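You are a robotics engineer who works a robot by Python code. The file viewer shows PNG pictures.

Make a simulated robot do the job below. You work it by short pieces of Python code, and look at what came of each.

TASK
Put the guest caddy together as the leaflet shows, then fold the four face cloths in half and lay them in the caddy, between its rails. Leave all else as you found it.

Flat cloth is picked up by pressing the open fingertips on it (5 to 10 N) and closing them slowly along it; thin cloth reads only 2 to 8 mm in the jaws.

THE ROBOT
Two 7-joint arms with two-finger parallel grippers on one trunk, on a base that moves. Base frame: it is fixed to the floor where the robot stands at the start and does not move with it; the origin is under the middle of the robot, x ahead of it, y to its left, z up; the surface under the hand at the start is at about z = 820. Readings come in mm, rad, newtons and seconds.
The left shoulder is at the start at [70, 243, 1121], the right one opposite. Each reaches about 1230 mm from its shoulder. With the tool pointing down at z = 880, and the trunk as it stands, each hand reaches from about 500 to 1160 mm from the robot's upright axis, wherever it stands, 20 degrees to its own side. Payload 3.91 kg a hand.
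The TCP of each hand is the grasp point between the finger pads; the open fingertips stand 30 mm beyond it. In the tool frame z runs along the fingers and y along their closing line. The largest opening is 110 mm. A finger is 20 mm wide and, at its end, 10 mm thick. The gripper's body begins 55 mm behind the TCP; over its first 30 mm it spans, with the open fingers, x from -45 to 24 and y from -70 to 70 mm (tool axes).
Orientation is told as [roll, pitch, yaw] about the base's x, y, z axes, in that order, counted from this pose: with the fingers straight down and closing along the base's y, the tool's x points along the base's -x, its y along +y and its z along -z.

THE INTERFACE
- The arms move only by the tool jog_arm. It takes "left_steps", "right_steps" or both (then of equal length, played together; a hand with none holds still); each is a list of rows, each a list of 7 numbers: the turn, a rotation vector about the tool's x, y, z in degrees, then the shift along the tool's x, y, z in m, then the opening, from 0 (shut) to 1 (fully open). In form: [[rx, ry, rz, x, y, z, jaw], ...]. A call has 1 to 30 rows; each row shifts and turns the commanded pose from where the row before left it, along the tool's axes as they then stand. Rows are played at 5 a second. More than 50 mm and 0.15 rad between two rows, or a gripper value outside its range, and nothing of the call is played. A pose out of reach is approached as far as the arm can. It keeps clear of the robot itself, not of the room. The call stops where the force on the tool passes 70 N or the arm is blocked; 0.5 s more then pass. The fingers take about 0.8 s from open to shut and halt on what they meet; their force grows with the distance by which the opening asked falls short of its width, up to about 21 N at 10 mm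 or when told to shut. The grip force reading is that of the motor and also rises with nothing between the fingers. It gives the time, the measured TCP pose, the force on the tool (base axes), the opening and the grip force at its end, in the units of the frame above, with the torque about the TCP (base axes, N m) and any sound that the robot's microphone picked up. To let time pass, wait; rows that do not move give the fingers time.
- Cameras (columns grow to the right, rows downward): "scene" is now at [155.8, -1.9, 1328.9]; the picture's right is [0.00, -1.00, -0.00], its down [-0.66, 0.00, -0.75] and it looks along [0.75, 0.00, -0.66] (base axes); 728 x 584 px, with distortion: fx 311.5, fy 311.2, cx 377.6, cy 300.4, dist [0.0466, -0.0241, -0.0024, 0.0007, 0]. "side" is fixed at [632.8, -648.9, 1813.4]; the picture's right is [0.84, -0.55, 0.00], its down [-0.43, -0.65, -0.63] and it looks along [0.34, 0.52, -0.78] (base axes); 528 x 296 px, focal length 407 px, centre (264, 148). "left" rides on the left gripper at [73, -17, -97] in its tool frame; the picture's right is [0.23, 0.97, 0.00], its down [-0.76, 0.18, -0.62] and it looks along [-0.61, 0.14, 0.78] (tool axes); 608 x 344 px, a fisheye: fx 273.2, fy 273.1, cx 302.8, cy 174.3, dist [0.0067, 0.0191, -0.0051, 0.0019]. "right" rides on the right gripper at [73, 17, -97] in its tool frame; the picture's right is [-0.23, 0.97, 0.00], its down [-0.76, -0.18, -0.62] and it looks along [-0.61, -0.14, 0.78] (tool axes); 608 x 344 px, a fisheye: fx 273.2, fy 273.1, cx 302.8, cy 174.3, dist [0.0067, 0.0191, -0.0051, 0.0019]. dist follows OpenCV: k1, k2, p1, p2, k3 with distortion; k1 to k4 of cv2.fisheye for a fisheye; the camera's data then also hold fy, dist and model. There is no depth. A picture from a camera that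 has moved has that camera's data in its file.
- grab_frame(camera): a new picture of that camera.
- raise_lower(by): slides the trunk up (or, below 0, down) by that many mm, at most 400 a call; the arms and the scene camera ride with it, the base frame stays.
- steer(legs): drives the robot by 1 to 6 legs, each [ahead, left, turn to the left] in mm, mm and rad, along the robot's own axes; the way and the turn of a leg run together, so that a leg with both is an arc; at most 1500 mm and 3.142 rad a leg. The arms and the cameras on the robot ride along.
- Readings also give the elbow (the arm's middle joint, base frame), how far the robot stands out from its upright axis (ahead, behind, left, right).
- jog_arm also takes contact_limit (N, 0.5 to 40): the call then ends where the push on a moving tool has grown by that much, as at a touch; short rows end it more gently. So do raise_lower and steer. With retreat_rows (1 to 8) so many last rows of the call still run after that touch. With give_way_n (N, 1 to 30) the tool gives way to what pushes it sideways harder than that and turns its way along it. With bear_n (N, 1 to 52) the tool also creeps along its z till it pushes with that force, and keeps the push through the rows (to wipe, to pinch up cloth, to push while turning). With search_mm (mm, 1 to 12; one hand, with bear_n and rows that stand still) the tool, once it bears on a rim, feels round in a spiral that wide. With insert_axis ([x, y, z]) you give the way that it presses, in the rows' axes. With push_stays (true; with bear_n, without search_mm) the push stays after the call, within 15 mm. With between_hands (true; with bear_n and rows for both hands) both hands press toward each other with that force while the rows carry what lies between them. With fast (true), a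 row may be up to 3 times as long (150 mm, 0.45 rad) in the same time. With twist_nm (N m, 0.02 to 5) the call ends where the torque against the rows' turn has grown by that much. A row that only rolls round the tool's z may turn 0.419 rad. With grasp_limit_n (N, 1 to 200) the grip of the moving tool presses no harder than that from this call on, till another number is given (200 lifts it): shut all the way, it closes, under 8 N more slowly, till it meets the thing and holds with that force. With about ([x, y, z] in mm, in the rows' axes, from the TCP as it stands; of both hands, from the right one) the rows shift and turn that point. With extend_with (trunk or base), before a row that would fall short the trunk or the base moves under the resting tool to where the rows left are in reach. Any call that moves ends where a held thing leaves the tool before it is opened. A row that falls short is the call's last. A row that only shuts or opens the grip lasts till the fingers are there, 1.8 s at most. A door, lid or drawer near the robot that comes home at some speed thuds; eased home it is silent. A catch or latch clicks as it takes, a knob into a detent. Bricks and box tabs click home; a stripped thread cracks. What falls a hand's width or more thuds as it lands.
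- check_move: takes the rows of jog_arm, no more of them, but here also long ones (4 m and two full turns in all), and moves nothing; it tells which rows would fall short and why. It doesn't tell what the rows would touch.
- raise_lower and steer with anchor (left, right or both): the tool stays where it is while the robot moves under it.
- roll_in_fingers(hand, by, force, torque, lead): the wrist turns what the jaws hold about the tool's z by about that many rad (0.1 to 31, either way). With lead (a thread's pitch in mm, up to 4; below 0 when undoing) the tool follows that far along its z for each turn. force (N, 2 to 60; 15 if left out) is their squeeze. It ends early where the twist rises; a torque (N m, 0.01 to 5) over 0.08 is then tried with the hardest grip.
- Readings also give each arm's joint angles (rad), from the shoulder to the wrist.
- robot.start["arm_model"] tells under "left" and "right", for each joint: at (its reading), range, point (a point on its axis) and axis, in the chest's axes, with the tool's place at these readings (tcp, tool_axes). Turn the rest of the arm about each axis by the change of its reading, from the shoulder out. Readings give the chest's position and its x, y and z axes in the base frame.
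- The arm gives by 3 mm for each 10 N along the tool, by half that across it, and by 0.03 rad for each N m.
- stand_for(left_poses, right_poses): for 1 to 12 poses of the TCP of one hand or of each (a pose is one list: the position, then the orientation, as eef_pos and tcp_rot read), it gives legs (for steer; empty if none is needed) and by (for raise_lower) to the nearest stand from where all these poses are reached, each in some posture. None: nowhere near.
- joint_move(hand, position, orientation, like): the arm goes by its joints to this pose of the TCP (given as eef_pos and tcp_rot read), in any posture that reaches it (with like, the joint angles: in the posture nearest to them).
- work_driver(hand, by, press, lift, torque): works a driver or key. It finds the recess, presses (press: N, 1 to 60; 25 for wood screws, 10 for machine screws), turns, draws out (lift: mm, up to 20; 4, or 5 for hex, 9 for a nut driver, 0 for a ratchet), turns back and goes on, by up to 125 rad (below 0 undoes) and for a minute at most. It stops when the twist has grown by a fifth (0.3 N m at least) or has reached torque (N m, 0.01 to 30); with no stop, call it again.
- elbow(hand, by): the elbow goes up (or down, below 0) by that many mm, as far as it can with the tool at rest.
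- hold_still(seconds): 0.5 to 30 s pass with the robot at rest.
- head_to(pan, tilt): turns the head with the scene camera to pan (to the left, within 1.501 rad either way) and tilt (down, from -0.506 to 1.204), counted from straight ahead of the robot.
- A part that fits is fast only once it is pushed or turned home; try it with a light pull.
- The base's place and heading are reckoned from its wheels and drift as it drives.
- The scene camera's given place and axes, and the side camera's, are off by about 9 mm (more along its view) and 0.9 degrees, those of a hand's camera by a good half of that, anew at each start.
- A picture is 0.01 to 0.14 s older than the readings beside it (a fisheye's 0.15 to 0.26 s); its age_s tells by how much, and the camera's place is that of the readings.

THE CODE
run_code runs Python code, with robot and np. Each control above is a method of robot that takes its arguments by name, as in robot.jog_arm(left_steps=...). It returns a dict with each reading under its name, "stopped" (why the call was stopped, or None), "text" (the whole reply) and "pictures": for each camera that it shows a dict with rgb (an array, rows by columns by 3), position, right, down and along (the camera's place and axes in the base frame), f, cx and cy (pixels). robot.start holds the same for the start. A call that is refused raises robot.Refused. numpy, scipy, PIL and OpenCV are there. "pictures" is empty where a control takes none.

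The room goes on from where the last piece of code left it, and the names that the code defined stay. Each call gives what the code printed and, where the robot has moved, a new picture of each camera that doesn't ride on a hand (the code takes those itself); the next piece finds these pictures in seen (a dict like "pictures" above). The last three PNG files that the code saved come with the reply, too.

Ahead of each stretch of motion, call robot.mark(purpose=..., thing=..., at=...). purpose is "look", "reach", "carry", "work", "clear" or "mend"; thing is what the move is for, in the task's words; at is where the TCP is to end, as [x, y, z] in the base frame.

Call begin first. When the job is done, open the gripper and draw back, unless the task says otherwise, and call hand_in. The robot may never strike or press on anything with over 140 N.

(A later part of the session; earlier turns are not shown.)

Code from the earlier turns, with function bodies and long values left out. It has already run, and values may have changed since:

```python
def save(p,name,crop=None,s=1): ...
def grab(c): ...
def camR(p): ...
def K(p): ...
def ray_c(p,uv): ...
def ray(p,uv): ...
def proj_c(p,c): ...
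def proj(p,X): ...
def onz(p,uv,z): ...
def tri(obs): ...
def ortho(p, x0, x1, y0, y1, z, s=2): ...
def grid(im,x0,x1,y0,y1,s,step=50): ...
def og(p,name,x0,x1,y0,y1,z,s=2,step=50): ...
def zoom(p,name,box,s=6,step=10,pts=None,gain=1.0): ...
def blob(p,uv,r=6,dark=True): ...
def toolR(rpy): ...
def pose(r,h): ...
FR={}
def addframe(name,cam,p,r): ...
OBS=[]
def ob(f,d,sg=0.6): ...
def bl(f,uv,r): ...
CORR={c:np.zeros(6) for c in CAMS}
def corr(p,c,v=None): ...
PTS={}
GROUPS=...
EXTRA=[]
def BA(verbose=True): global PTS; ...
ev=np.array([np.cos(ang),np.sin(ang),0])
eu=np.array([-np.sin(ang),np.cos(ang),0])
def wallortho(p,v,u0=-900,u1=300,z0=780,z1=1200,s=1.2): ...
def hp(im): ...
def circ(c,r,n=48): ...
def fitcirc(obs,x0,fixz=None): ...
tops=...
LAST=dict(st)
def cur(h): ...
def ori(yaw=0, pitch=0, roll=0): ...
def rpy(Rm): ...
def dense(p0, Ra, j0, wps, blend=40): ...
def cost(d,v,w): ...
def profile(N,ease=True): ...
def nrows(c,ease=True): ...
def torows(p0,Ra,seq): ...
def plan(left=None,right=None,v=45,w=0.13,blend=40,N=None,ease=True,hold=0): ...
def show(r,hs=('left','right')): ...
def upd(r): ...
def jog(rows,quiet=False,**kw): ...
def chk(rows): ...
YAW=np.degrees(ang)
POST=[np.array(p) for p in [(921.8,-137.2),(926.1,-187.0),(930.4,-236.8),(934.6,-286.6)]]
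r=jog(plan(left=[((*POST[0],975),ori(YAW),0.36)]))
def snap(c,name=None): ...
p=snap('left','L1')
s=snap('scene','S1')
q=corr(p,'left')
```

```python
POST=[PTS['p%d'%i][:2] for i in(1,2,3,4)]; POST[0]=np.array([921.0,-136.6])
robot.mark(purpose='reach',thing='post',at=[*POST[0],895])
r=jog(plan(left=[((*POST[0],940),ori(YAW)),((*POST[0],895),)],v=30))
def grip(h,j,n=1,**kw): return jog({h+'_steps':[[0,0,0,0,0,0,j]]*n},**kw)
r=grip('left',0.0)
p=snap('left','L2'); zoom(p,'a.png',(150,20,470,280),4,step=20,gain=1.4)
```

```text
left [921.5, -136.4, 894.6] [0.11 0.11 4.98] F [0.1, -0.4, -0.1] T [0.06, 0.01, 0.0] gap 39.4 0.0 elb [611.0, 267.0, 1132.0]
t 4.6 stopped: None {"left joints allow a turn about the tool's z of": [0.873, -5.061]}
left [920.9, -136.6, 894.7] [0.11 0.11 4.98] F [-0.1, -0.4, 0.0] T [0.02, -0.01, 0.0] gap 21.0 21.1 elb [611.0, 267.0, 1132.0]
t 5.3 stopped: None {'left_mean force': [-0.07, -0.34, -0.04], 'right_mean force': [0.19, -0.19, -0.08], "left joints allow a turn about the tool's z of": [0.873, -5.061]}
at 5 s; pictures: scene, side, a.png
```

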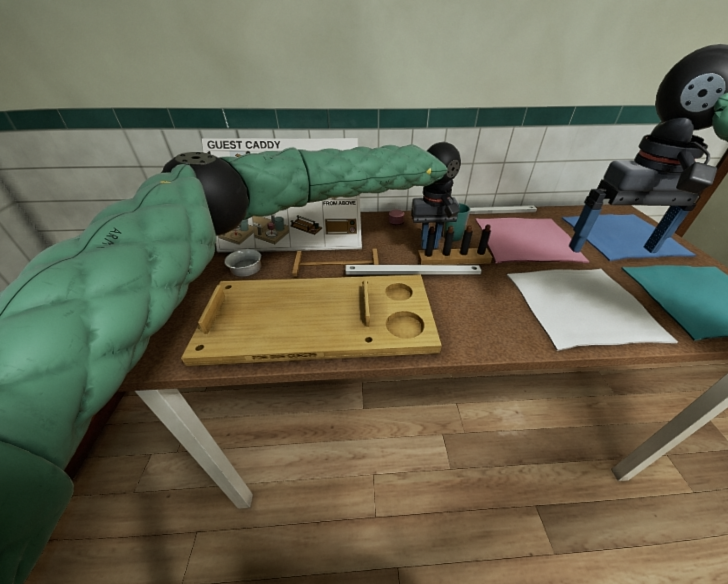

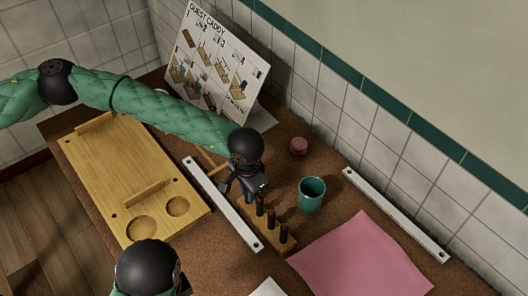

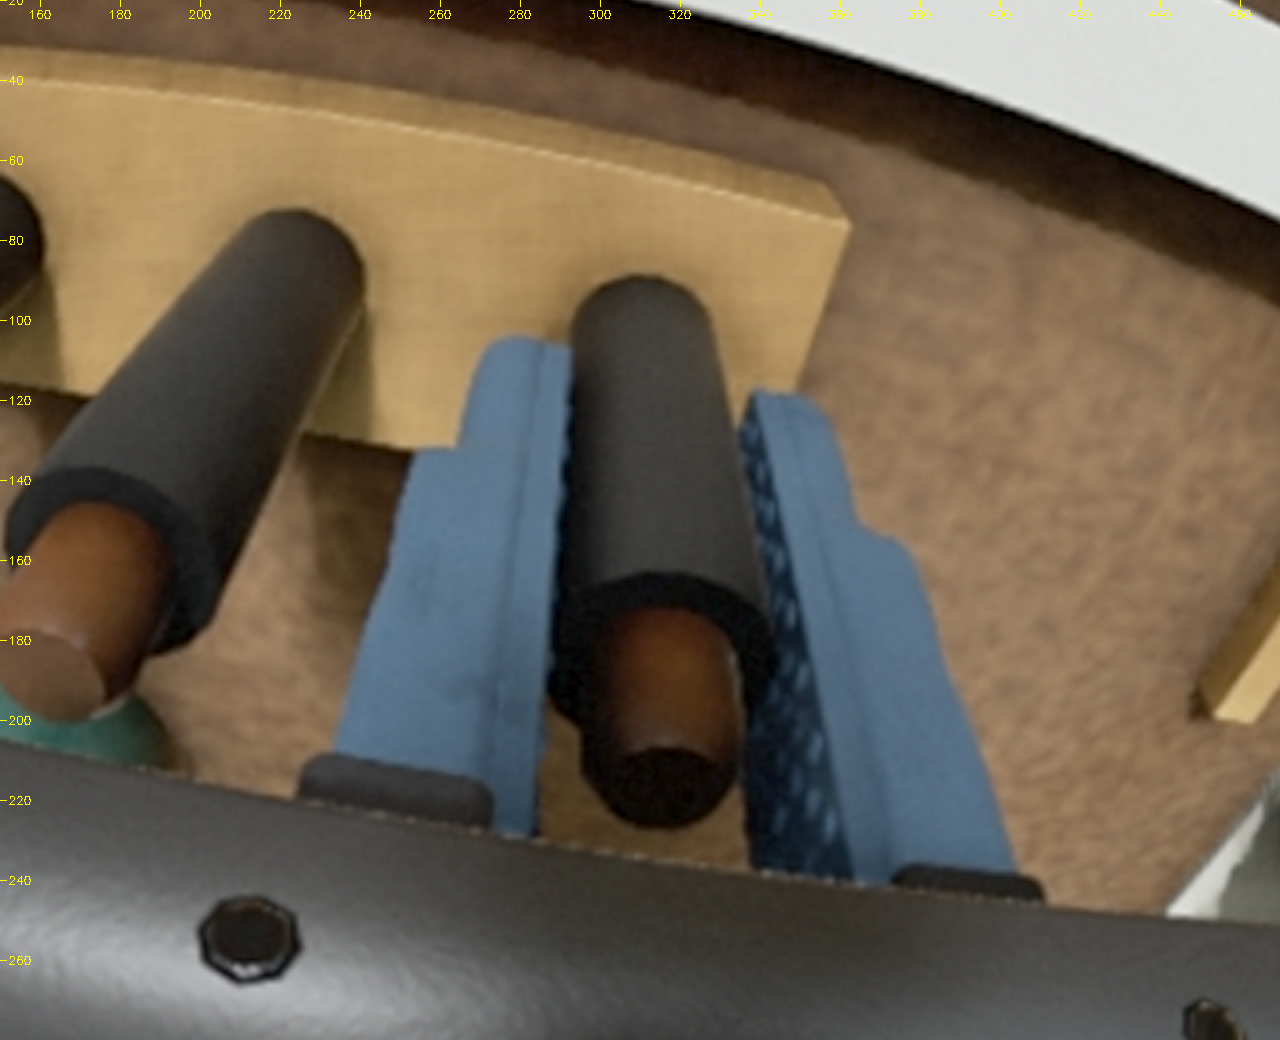

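```python
ob('L2',{'p1':(316.5,216.7),'p2':(163.3,189.3),'kNL':(362.5,75.5),'H3':(458.3,199.8)},0.9)
BA(False); print({k:PTS[k] for k in['p1','p2','p1f','A','B','C','D']},CORR['left'])
g1=cur('left')
robot.mark(purpose='carry',thing='post',at=[*PTS['B'][:2],900])
t,_=cur('left')
r=jog(plan(left=[(t+[0,0,28],)],v=20),contact_limit=8)
if not r['stopped']:
    B=PTS['B']
    r=jog(plan(left=[((t[0],t[1],985),),((B[0]+5,B[1]-30,975),),((B[0],B[1],940),)],blend=45))
    p=snap('left','L3'); q=corr(p,'left'); zoom(p,'a.png',(200,10,430,240),6,gain=1.4,pts=proj(q,[B]))
```

```text
{'p1': array([ 920.81, -136.26,  923.21]), 'p2': array([ 925.24, -187.1 ,  923.33]), 'p1f': array([ 920.98, -136.67,  839.74]), 'A': array([562.  , 347.5 , 845.21]), 'B': array([750.94, 362.93, 845.21]), 'C': array([590.73,  19.08, 845.16]), 'D': array([779.54,  35.69, 845.28])} [-3.4   1.91 10.57 -0.   -0.01 -0.  ]
left [921.2, -136.6, 922.7] [0.11 0.17 4.98] F [-0.1, -0.1, -0.3] T [0.02, -0.02, 0.0] gap 21.0 21.7 elb [611.0, 268.0, 1146.0]
t 6.9 stopped: None {"left joints allow a turn about the tool's z of": [0.873, -5.061]}
left [750.2, 363.0, 937.2] [0.   0.   4.98] F [0.1, -0.2, 0.0] T [0.03, 0.01, 0.0] gap 21.0 21.2 elb [367.0, 695.0, 1147.0]
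t 11.0 stopped: None {"left joints allow a turn about the tool's z of": [0.698, -5.236]}
at 11 s; pictures: scene, side, a.png
```

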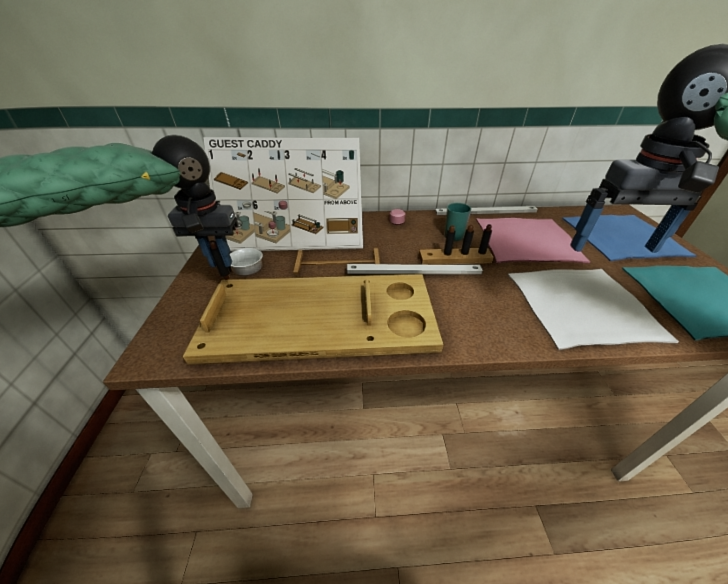

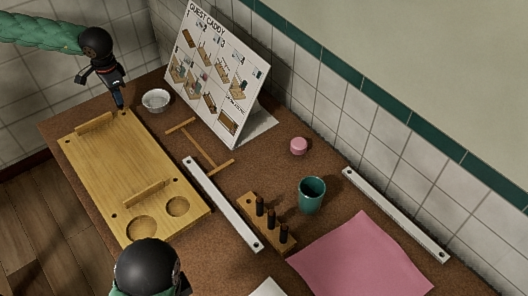

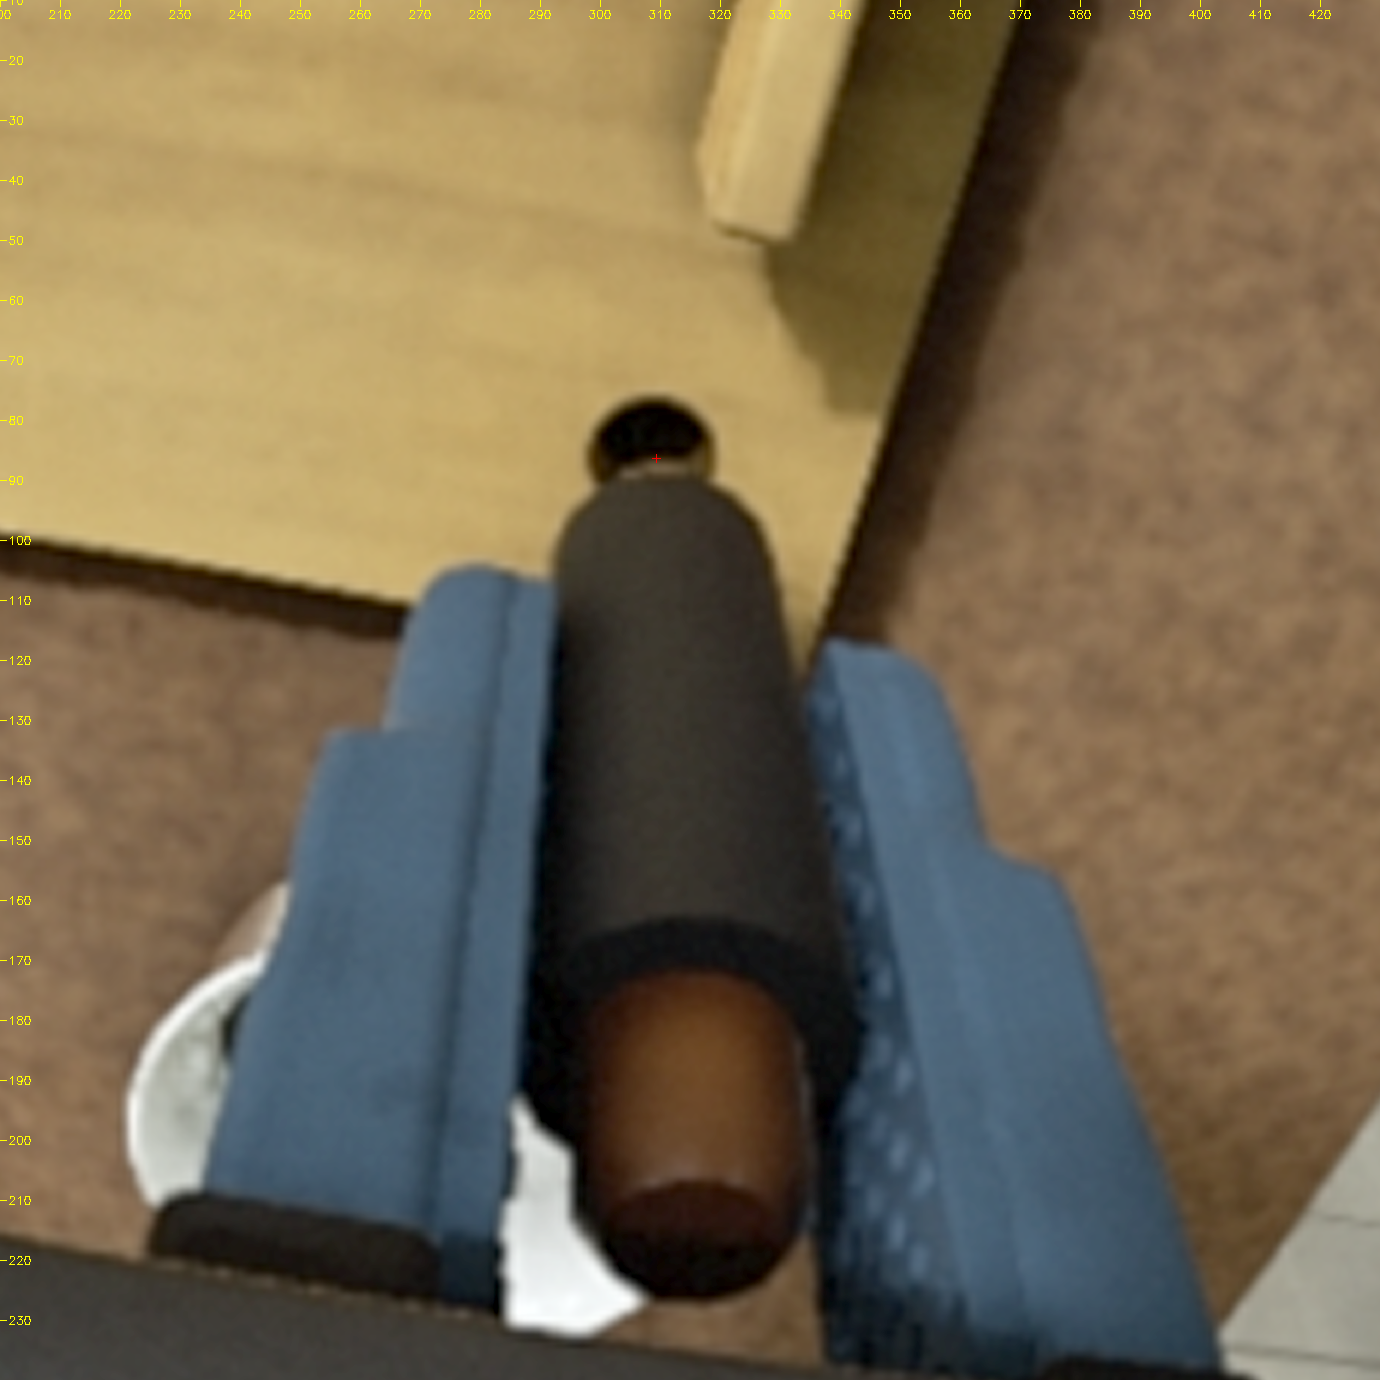

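```python
q=corr(p,'left')
hb=fitcirc([(q,[(298,86),(319.2,86),(309,75.9),(301.3,79.2),(316.7,79.2)])],[*B,7],845.2); print('hole',hb)
t,Rm=cur('left'); zf=t[2]-54.8
ft=fitcirc([(q,[(292.4,104),(311,89.3),(328.3,100.5),(298,93),(323,93.5)])],[*t[:2],zf,10],zf); print('foot',ft,t)
zt=t[2]+28.5; print('top',onz(q,[(316.5,216.7)],zt))
s=snap('scene'); zoom(s,'a.png',(195,130,370,255),8,step=0)
```

```text
hole (array([750.72, 362.47, 845.2 ,   7.35]), np.float64(0.1847043500920167))
foot (array([749.33, 362.71, 882.4 ,  10.6 ]), np.float64(0.24732013443602163)) [750.2 363.  937.2]
top [[750.1  363.77 965.7 ]]
at 11 s; pictures: a.png
```

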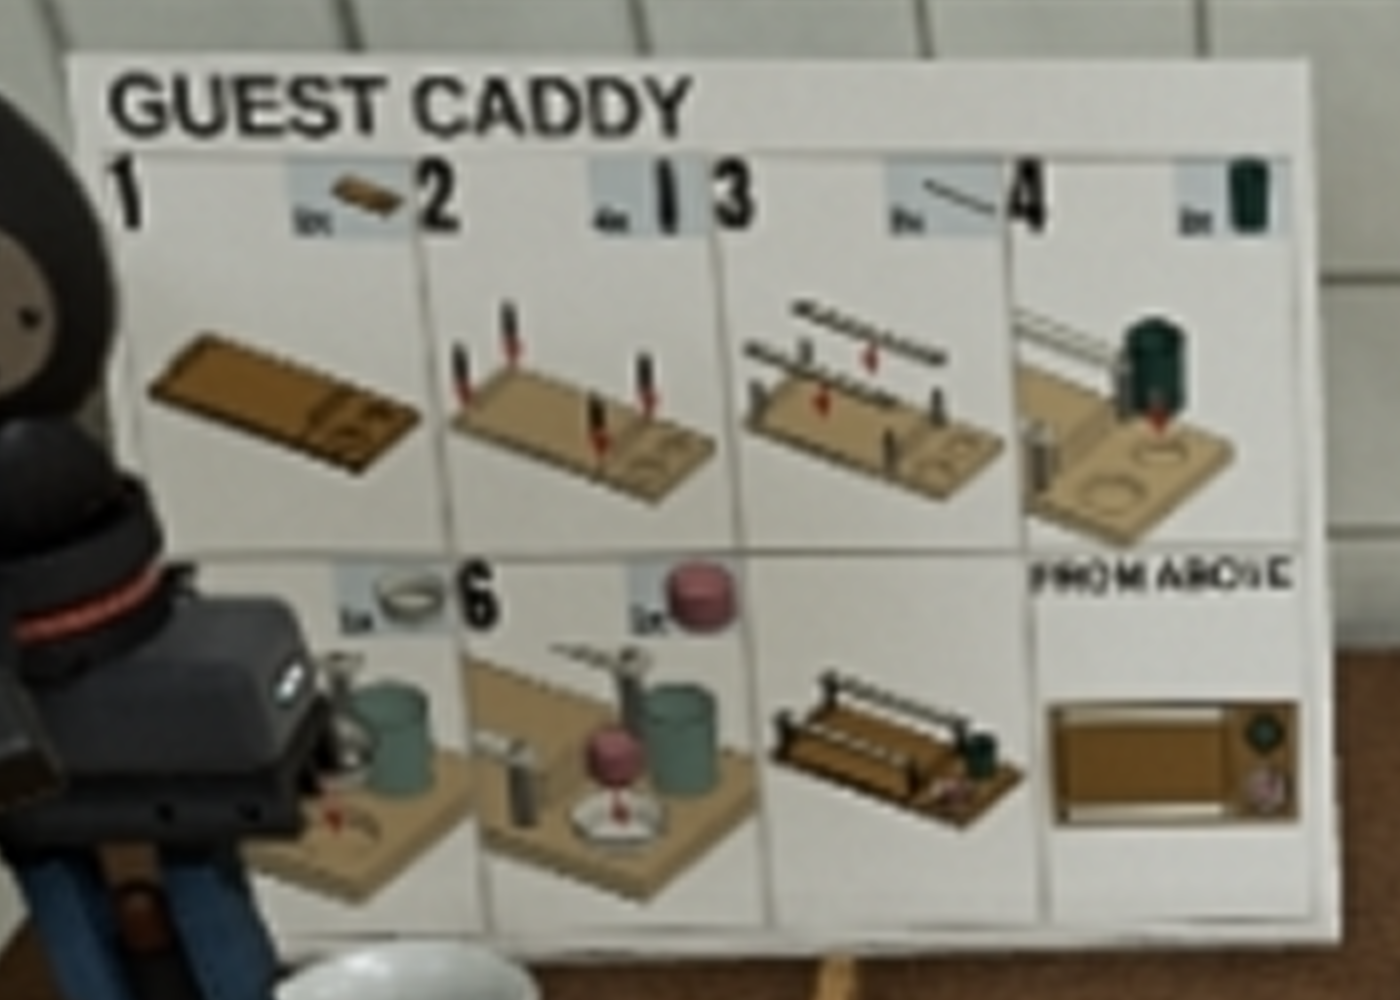

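```python
ob('L3',{'B':(308.7,85.8)},0.5)
tg=np.array([t[0]+1.2,t[1]-0.2])
r=jog(plan(left=[((*tg,926),),((*tg,897),)],v=12,blend=5),contact_limit=10)
```

```text
left [751.8, 363.4, 899.6] [ 0.29 -0.29  5.1 ] F [2.4, 3.8, 5.4] T [0.17, -0.1, 0.01] gap 21.0 21.2 elb [369.0, 694.0, 1133.0]
t 13.1 stopped: None {"left joints allow a turn about the tool's z of": [0.698, -5.236]}
at 13 s; pictures: scene, side
```

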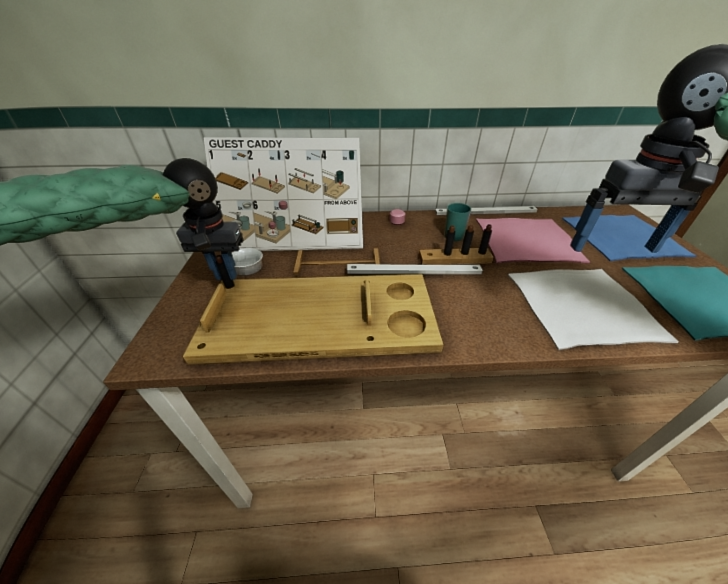

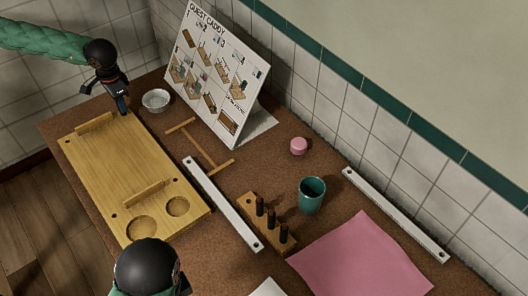

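```python
robot.mark(purpose='work',thing='post',at=[*tg,898])
r=jog({'left_steps':[[0,0,0,0,0,0,0]]*6},bear_n=25); print(r['text'][:600])
p=snap('left'); zoom(p,'a.png',(200,10,430,240),5,gain=1.4)
```

```text
left [752.1, 363.2, 895.4] [ 0.29 -0.11  4.98] F [-2.2, 6.4, 23.6] T [0.2, 0.11, -0.01] gap 21.1 21.1 elb [371.0, 693.0, 1130.0]
t 14.4 stopped: None {'left_mean force': [-0.35, 5.48, 18.06], 'right_mean force': [-0.11, -0.05, -0.2], "left joints allow a turn about the tool's z of": [0.698, -5.236]}
t: 14.4
left_eef_pos: [752.1, 363.2, 895.4]
left_tcp_rot: [0.005, -0.002, 0.087]
left_contact_force: [-2.2, 6.4, 23.6]
left_mean force: [-0.35, 5.48, 18.06]
left_ft_torque: [0.2, 0.11, -0.01]
left_finger_gap: 21.1
left_gripper_force: 21.1
left_joint angles: [1.623, 1.049, -1.693, 1.848, -1.574, 1.489, -2.255]
left_elbow: [371.0, 693.0, 1130.0]
right_eef_pos: [617.6, -378.6, 1076.6]
right_tcp_rot: [0.002, 0.004, -0.002]
right_contact_force: [-0.2, 0.0, -0.2]
right_mean force: [-0.11, -0.05, -0.2]
right_ft_torque: [0.01, -0.02, 0.0]
right_finger_gap: 110.1
right_gripper_force: 0.1
right_joint an
at 14 s; pictures: scene, side, a.png
```

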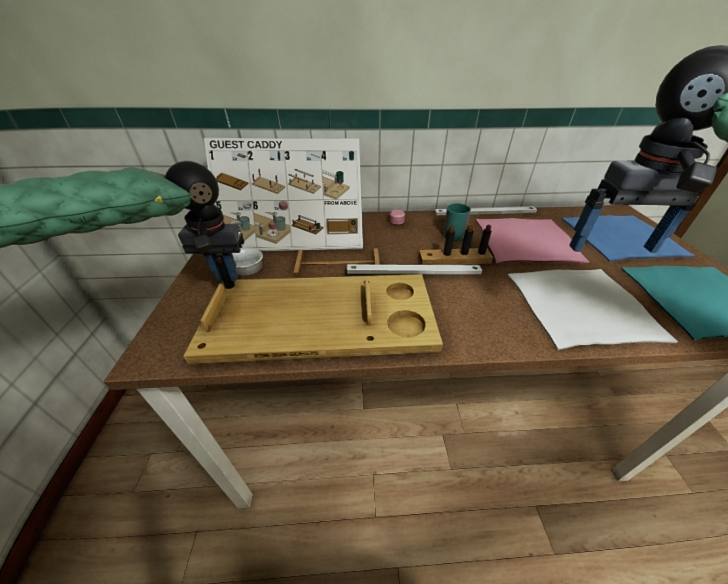

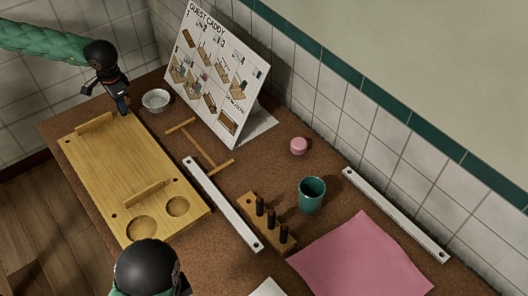

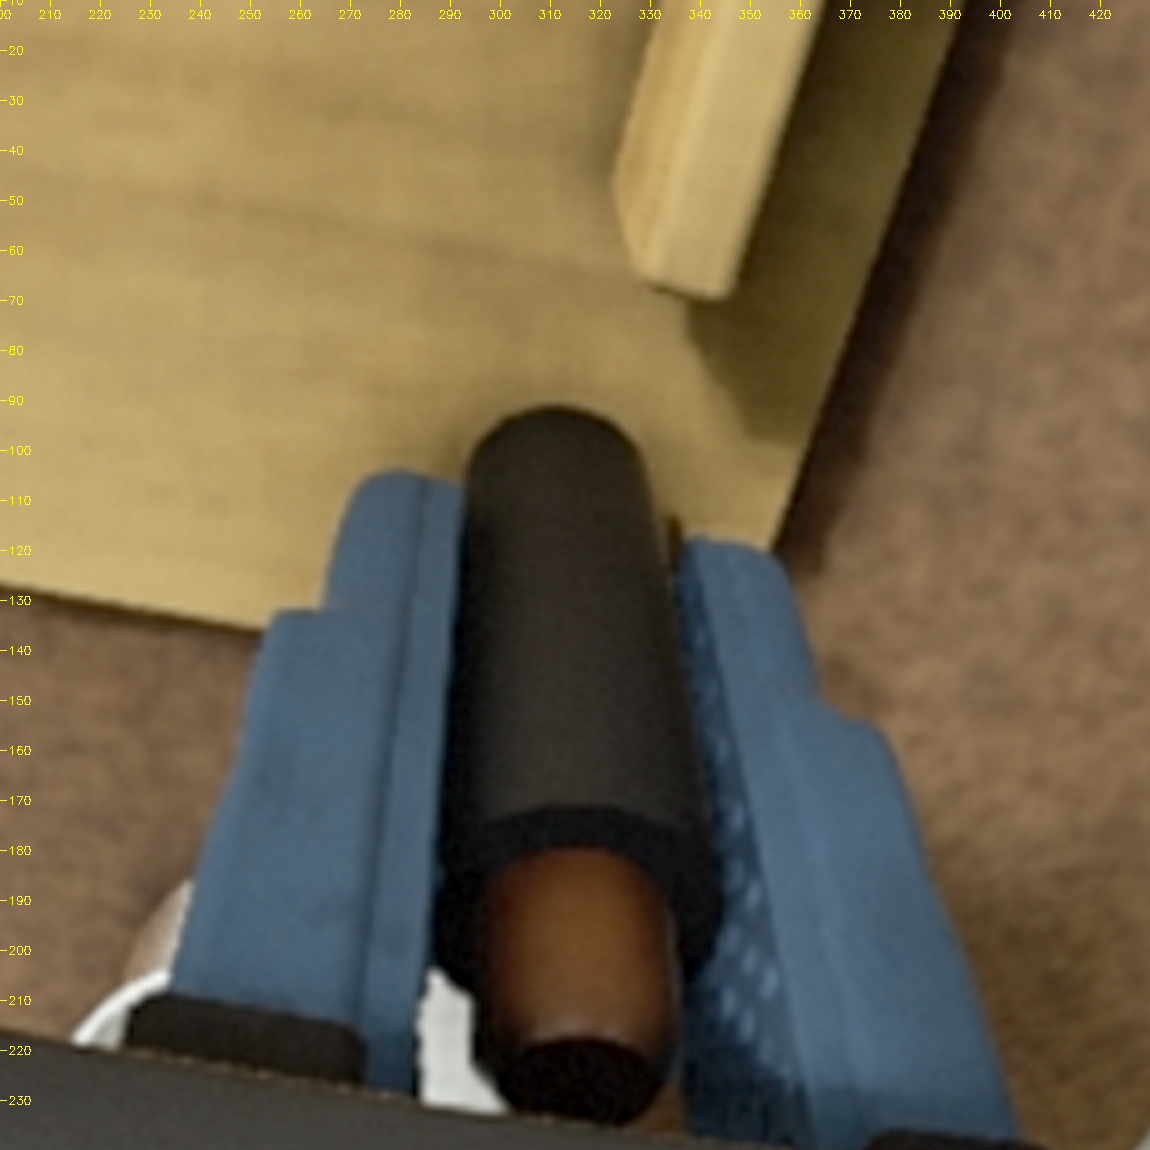

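```python
q=corr(p,'left'); t,_=cur('left')
def arcz(q,uv,c,r):
    # height at which the pixel's ray meets the near side of a vertical cylinder
    zs=np.arange(830,1000,0.05); o=q['position']; d=ray(q,[uv])[0]; W=o+d*((zs-o[2])/d[2])[:,None]
    e=np.hypot(W[:,0]-c[0],W[:,1]-c[1])-r; i=np.where(e<0)[0]; return zs[i[-1]] if len(i) else None
print('foot z',arcz(q,(311.5,90.7),(751.3,363),10.6),'shoulder z',arcz(q,(314.5,171.2),(751.9,363.3),10.6))
q2=corr(FR['L2']['p'],'left'); print('in rack: foot z',arcz(q2,(311.5,88.7),(920.3,-136.7),10.6),'shoulder',arcz(q2,(314.5,162.8),(920.9,-136.4),10.6))
rr=robot.grab_frame(camera='left'); print([k for k in rr if k!='pictures'],rr['text'][:300])
```

```text
foot z 843.3999999999878 shoulder z 913.4499999999241
in rack: foot z 838.0499999999927 shoulder 907.7499999999293
['stopped', 'text', 'taken'] taken
at 14 s; pictures: none, as the robot has not moved
```

```python
r=jog({'left_steps':[[0,0,0,0,0,-0.003,0]]*3+[[0,0,0,0,0,0,0]]*2})
```

```text
left [752.0, 363.3, 895.4] [ 0.29 -0.17  5.1 ] F [2.4, 4.0, 6.2] T [0.21, -0.12, 0.01] gap 21.1 21.0 elb [370.0, 694.0, 1130.0]
t 15.5 stopped: None {'left_mean force': [1.51, 4.02, 6.64], 'right_mean force': [-0.22, 0.01, 0.07], "left joints allow a turn about the tool's z of": [0.698, -5.236]}
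at 16 s; pictures: scene, side
```

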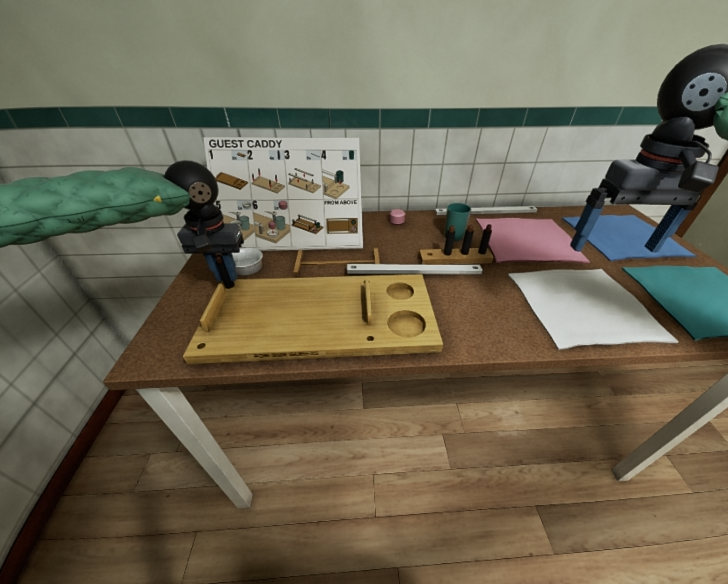

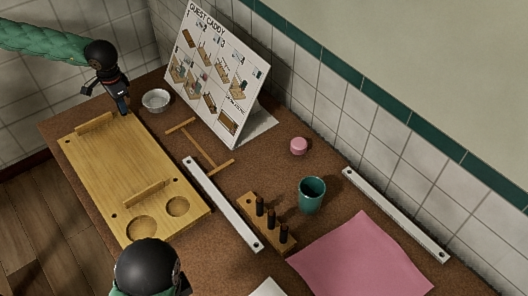

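```python
r=jog({'left_steps':[[0,0,0,0,0,-0.003,0]]*2+[[0,0,0,0,0,0,0]]*2})
```

```text
left [751.9, 363.3, 898.6] [0.29 0.   4.98] F [-0.1, 2.6, -1.0] T [0.17, 0.0, -0.01] gap 21.0 21.1 elb [370.0, 694.0, 1131.0]
t 16.4 stopped: None {'left_mean force': [-0.12, 2.58, -1.21], 'right_mean force': [-0.2, -0.01, 0.08], "left joints allow a turn about the tool's z of": [0.698, -5.236]}
at 16 s; pictures: scene, side
```

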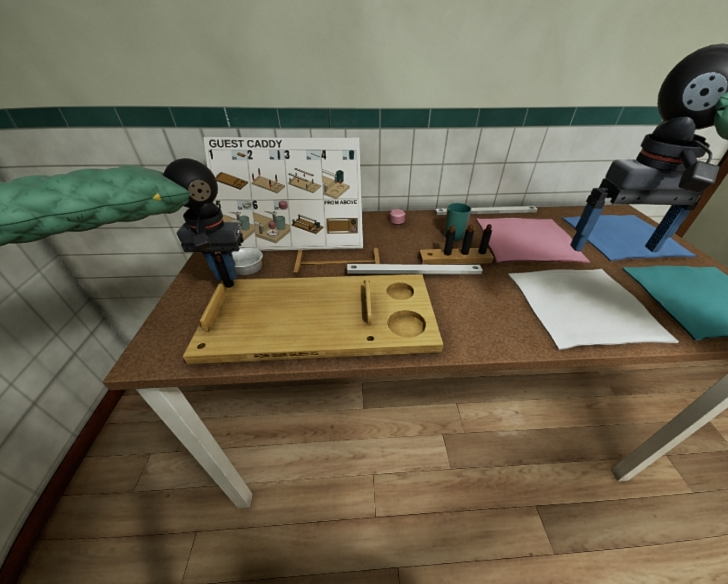

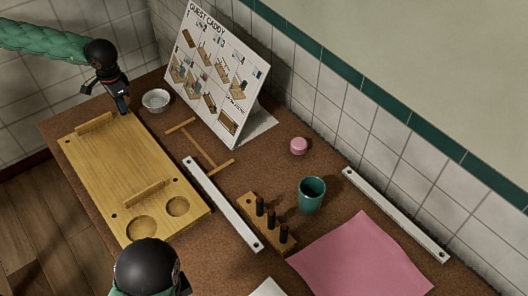

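```python
robot.mark(purpose='work',thing='post',at=[752,363.6,895])
def zrows(dzs,j=0,dx=0,dy=0):  # dz in mm, + is down (tool z)
    n=len(dzs); return [[0,0,0,dx/1000/n,dy/1000/n,d/1000,j] for d in dzs]
r=jog({'left_steps':zrows([-7,-7],dy=0.8)+zrows([0,6,6,5,4,4,4,4,4,0,0])})
print(r['text'][:200]); print([l for l in r['text'].split('\n') if 'sound' in l.lower() or 'click' in l.lower()])
p=snap('left'); zoom(p,'a.png',(200,10,430,240),4,gain=1.4)
```

```text
left [753.1, 363.7, 880.9] [ 0.11 -0.23  4.98] F [3.0, 3.6, 9.1] T [0.12, -0.03, 0.0] gap 21.1 20.1 elb [371.0, 694.0, 1122.0]
t 19.5 stopped: None {'left_mean force': [-0.63, 4.13, 19.04], 'right_mean force': [-0.14, 0.02, -0.25], "left joints allow a turn about the tool's z of": [0.698, -5.236]}
t: 19.5
left_eef_pos: [753.1, 363.7, 880.9]
left_tcp_rot: [0.002, -0.004, 0.087]
left_contact_force: [3.0, 3.6, 9.1]
left_mean force: [-0.63, 4.13, 19.04]
left_ft_torque: [0.12, -0.03, 0.0]
left_finge
[]
at 19 s; pictures: scene, side, a.png
```

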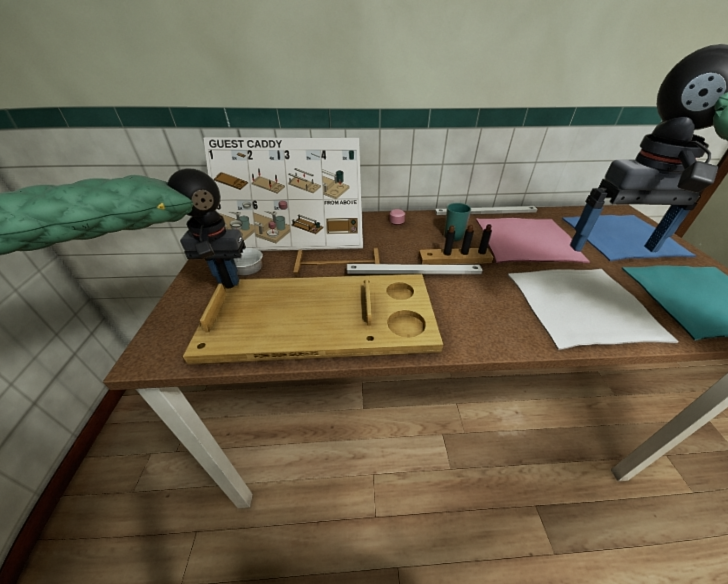

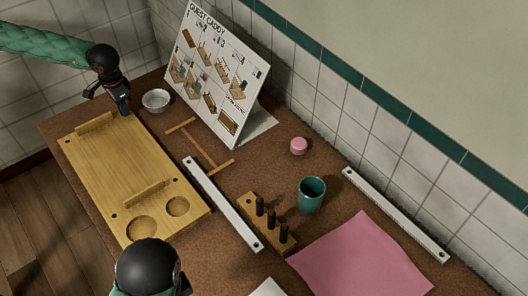

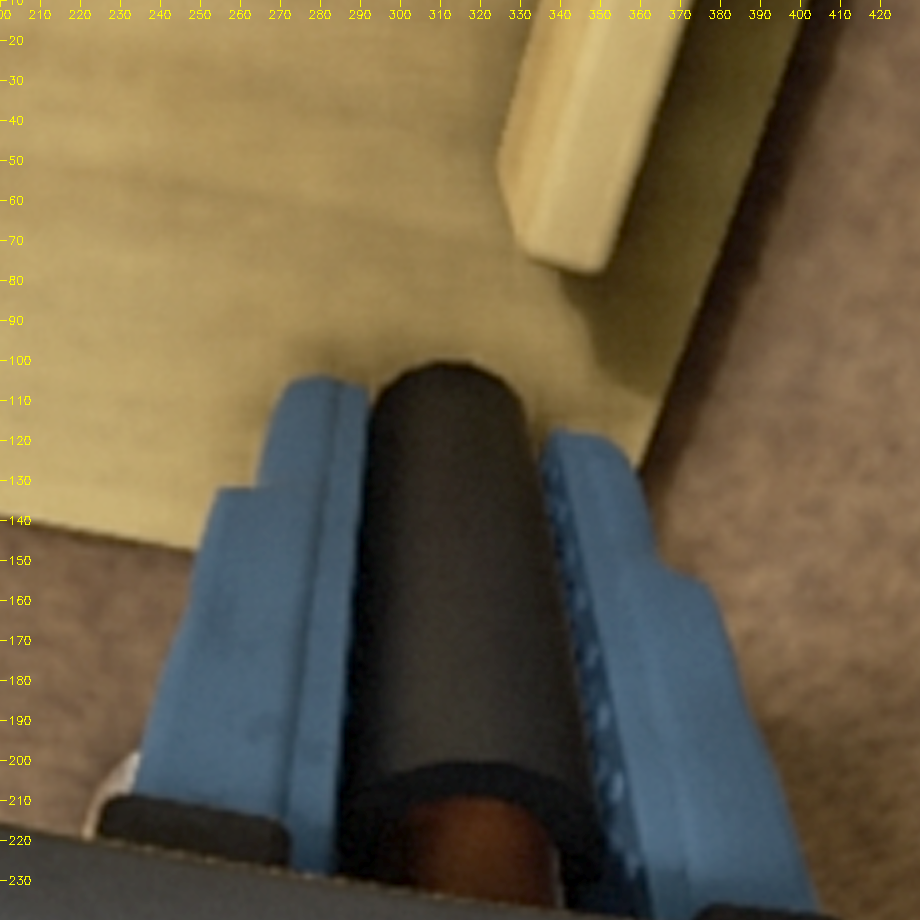

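```python
r=jog({'left_steps':zrows([-4,-3.5,0,0])})
```

```text
left [752.4, 363.6, 883.2] [ 0.11 -0.29  4.98] F [3.3, 1.7, -1.1] T [0.11, -0.13, 0.0] gap 21.1 20.7 elb [369.0, 694.0, 1123.0]
t 20.3 stopped: None {'left_mean force': [2.95, 1.62, -1.51], 'right_mean force': [-0.11, -0.21, -0.14], "left joints allow a turn about the tool's z of": [0.698, -5.236]}
at 20 s; pictures: scene, side
```

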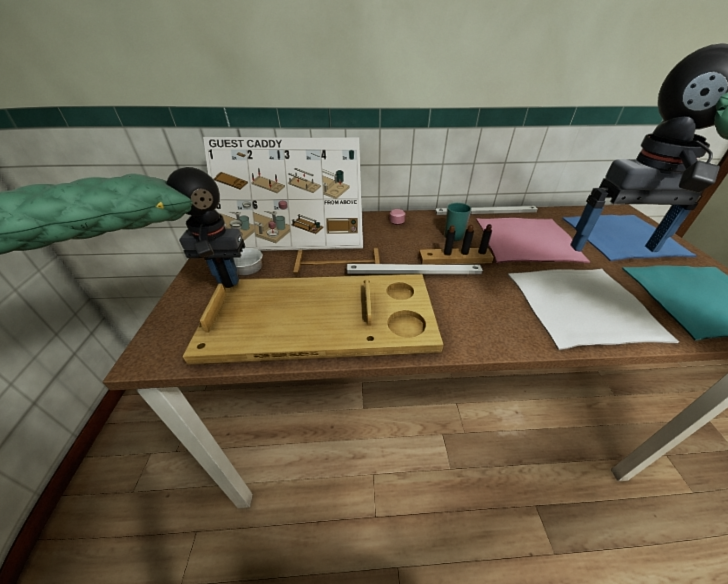

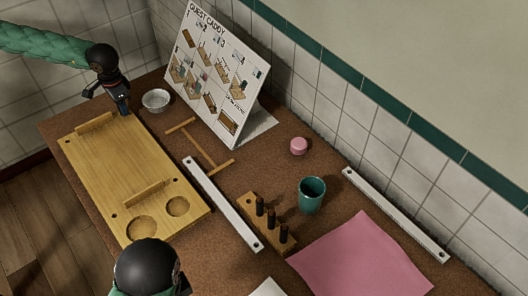

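```python
r=jog({'left_steps':zrows([3,2.5,0])})
robot.mark(purpose='clear',thing='post',at=[752,363.6,975])
r=grip('left',0.36)
t,_=cur('left'); POST[1]=PTS['p2'][:2]
robot.mark(purpose='reach',thing='post',at=[*POST[1],893])
r=jog(plan(left=[((t[0],t[1],1000),ori(YAW)),((*POST[1],1000),),((*POST[1],945),)],blend=[35,35]))
p=snap('left','L4'); q=corr(p,'left'); zoom(p,'a.png',(150,10,430,240),4,gain=1.4,pts=proj(q,[PTS['p2'],PTS['p2f'],PTS['p3']]))
```

```text
left [752.4, 363.8, 880.9] [ 0.   -0.29  4.98] F [3.8, 1.2, 4.5] T [0.07, -0.09, 0.0] gap 21.1 21.2 elb [369.0, 694.0, 1122.0]
t 21.0 stopped: None {"left joints allow a turn about the tool's z of": [0.698, -5.236]}
left [752.4, 363.3, 880.4] [ 0.11 -0.23  4.98] F [0.1, -0.2, 0.0] T [0.03, 0.01, 0.0] gap 39.2 0.1 elb [370.0, 694.0, 1121.0]
t 22.0 stopped: None {'left_mean force': [0.38, 0.2, 0.43], 'right_mean force': [-0.08, -0.21, -0.13], "left joints allow a turn about the tool's z of": [0.698, -5.236]}
left [925.7, -185.5, 945.1] [-0.4   0.29  4.98] F [0.0, -0.1, 0.3] T [0.0, 0.0, 0.0] gap 39.2 0.1 elb [611.0, 218.0, 1147.0]
t 26.8 stopped: None {"left joints allow a turn about the tool's z of": [0.873, -5.061]}
at 27 s; pictures: scene, side, a.png
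```

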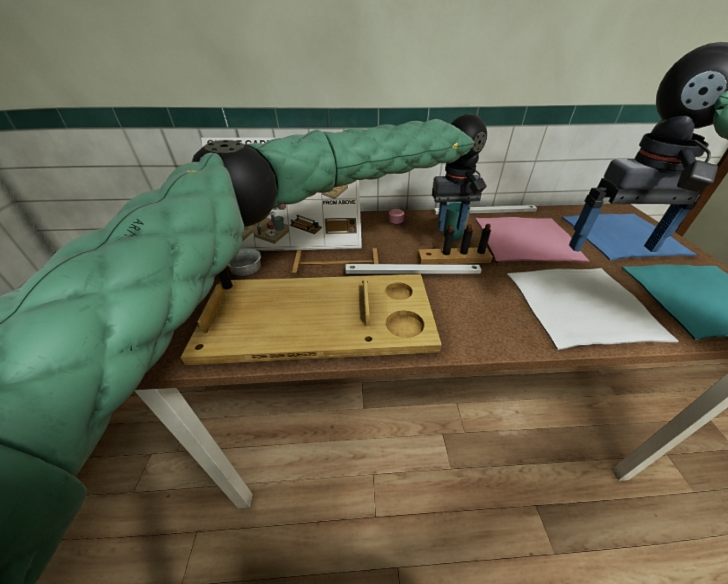

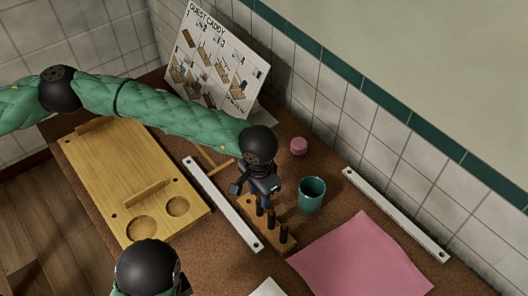

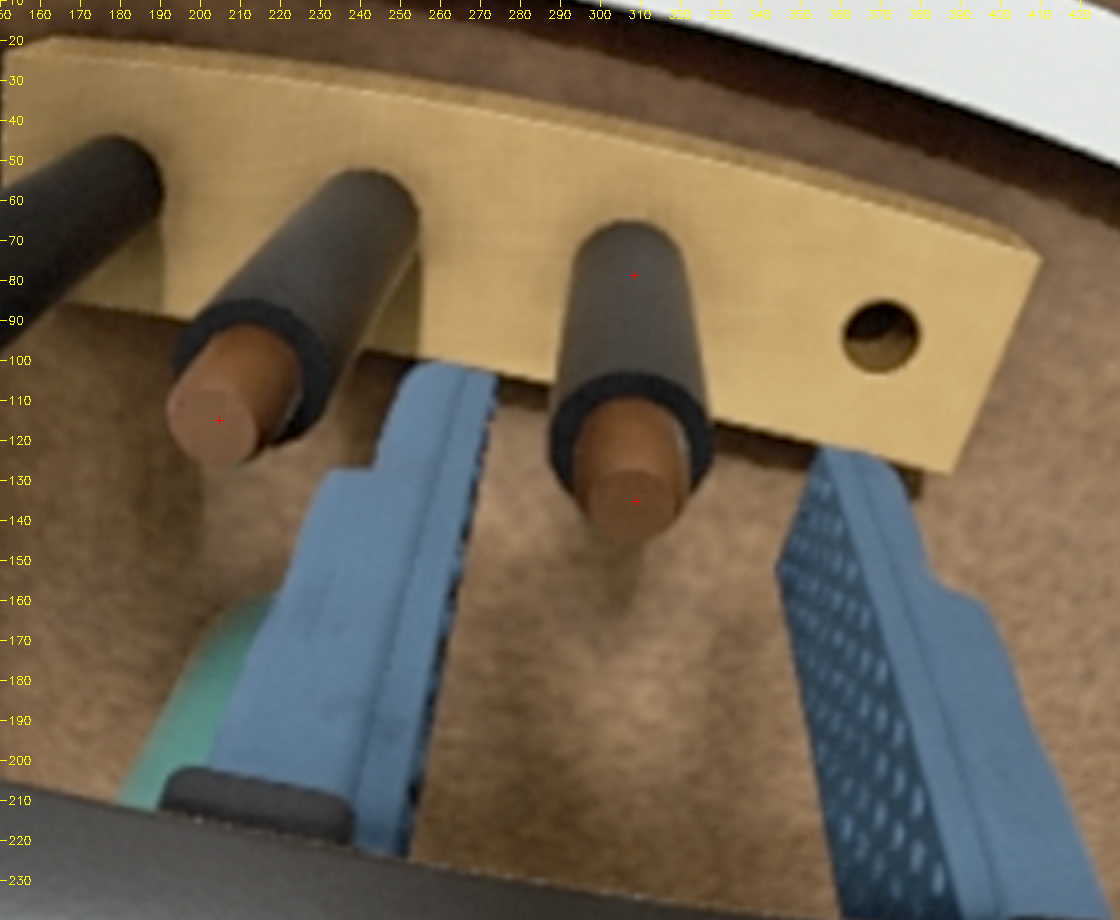

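```python
ob('L4',{'p2':(308.2,136.7),'p3':(203.3,116.7),'p1f':(370.5,94),'kNL':(410.5,74.5),'kFL':(388,128.5)},0.7)
r=jog(plan(left=[((925.4,-187.2,895),ori(YAW))],v=25))
r=grip('left',0.0)
t,_=cur('left'); gz=t[2]; A=PTS['A']
robot.mark(purpose='carry',thing='post',at=[*A[:2],900])
r=jog(plan(left=[((t[0],t[1],t[2]+25),),((t[0],t[1],1005),),((A[0]+5,A[1]-30,990),),((A[0],A[1],940),)],blend=[10,45,35]))
p=snap('left','L5'); q=corr(p,'left'); zoom(p,'a.png',(230,40,400,240),6,gain=1.4,pts=proj(q,[A]))
```

```text
left [925.3, -187.4, 895.0] [ 0.23 -0.11  4.98] F [0.1, -0.2, 0.1] T [0.03, 0.01, 0.0] gap 39.2 0.1 elb [611.0, 215.0, 1121.0]
t 28.2 stopped: None {"left joints allow a turn about the tool's z of": [0.873, -5.061]}
left [925.5, -187.5, 895.2] [0.23 0.   4.98] F [-0.1, -0.3, 0.0] T [0.04, 0.0, -0.01] gap 21.0 21.4 elb [611.0, 214.0, 1121.0]
t 29.0 stopped: None {'left_mean force': [0.01, -0.2, 0.09], 'right_mean force': [-0.28, -0.06, -0.28], "left joints allow a turn about the tool's z of": [0.873, -5.061]}
left [560.0, 346.8, 939.1] [0.23 0.   4.98] F [0.1, -0.4, -0.2] T [0.06, 0.01, -0.01] gap 21.0 21.5 elb [258.0, 751.0, 1132.0]
t 33.8 stopped: None {"left joints allow a turn about the tool's z of": [0.873, -4.887]}
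at 34 s; pictures: scene, side, a.png
```

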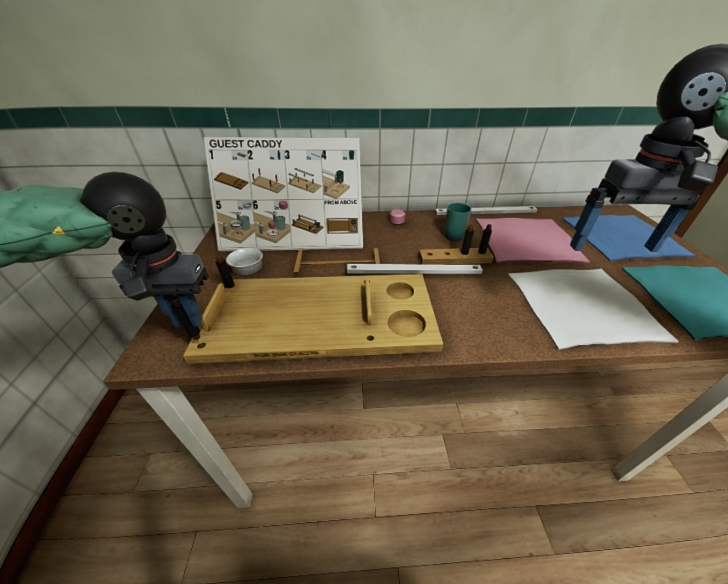

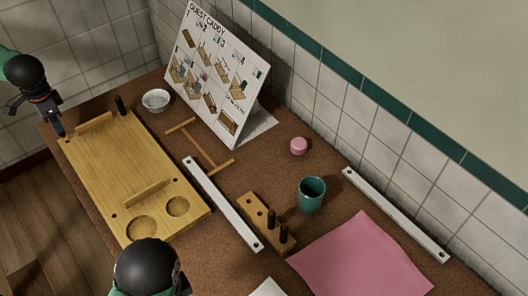

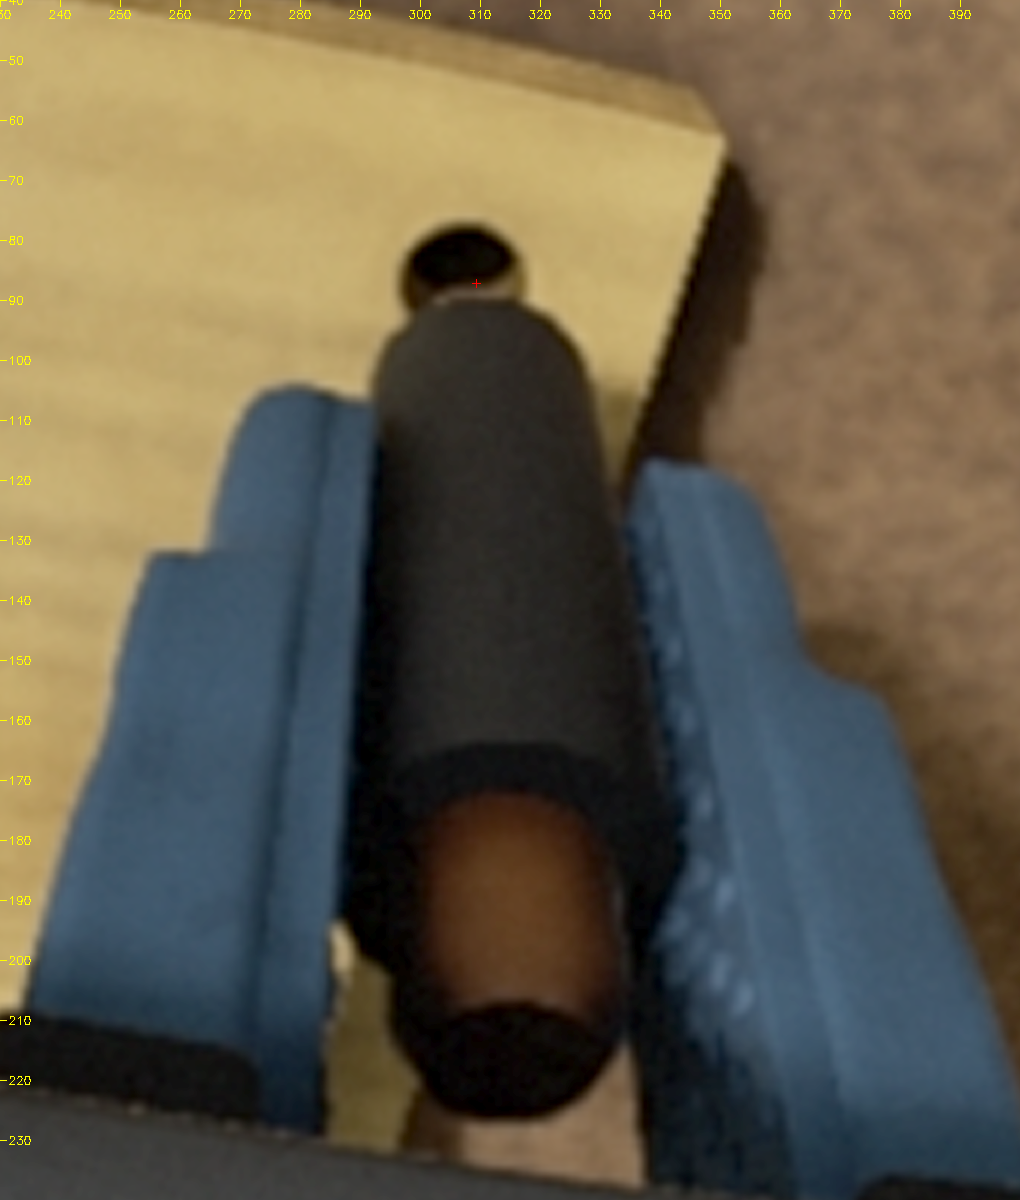

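```python
ob('L5',{'A':(307.3,86.7),'tNL':(351,63)},0.5)
hA=onz(q,[(307.3,86.7)],845.2)[0]; t,_=cur('left'); zf=t[2]-55.3
ft=fitcirc([(q,[(292.4,104),(311,89.5),(328.3,100.5),(298,94),(323,94)])],[*t[:2],zf,10],zf); print(hA,ft,t)
tg=t[:2]+hA[:2]-ft[0][:2]+[0.3,0.5]; print(tg)
r=jog(plan(left=[((*tg,926),ori(YAW)),((*tg,893),)],v=12,blend=5),contact_limit=15)
```

```text
[562.05 346.03 845.2 ] (array([559.65, 346.92, 883.8 ,  10.69]), np.float64(0.1368499078383305)) [560.  346.8 939.1]
[562.7  346.41]
left [562.8, 346.8, 899.4] [ 0.23 -0.11  4.98] F [0.2, 0.9, -0.4] T [0.08, -0.01, 0.0] gap 21.0 20.9 elb [261.0, 750.0, 1124.0]
t 36.4 stopped: stopped in row 6 (left hand): the force on the tool changed by as much as was asked; the commanded pose now lies on the row's line, as far along as the tool got {"left joints allow a turn about the tool's z of": [0.873, -4.887], 'stopped in row 6 (left hand)': "the force on the tool changed by as much as was asked; the commanded pose now lies on the row's line, as far along as the tool got"}
at 36 s; pictures: scene, side
```

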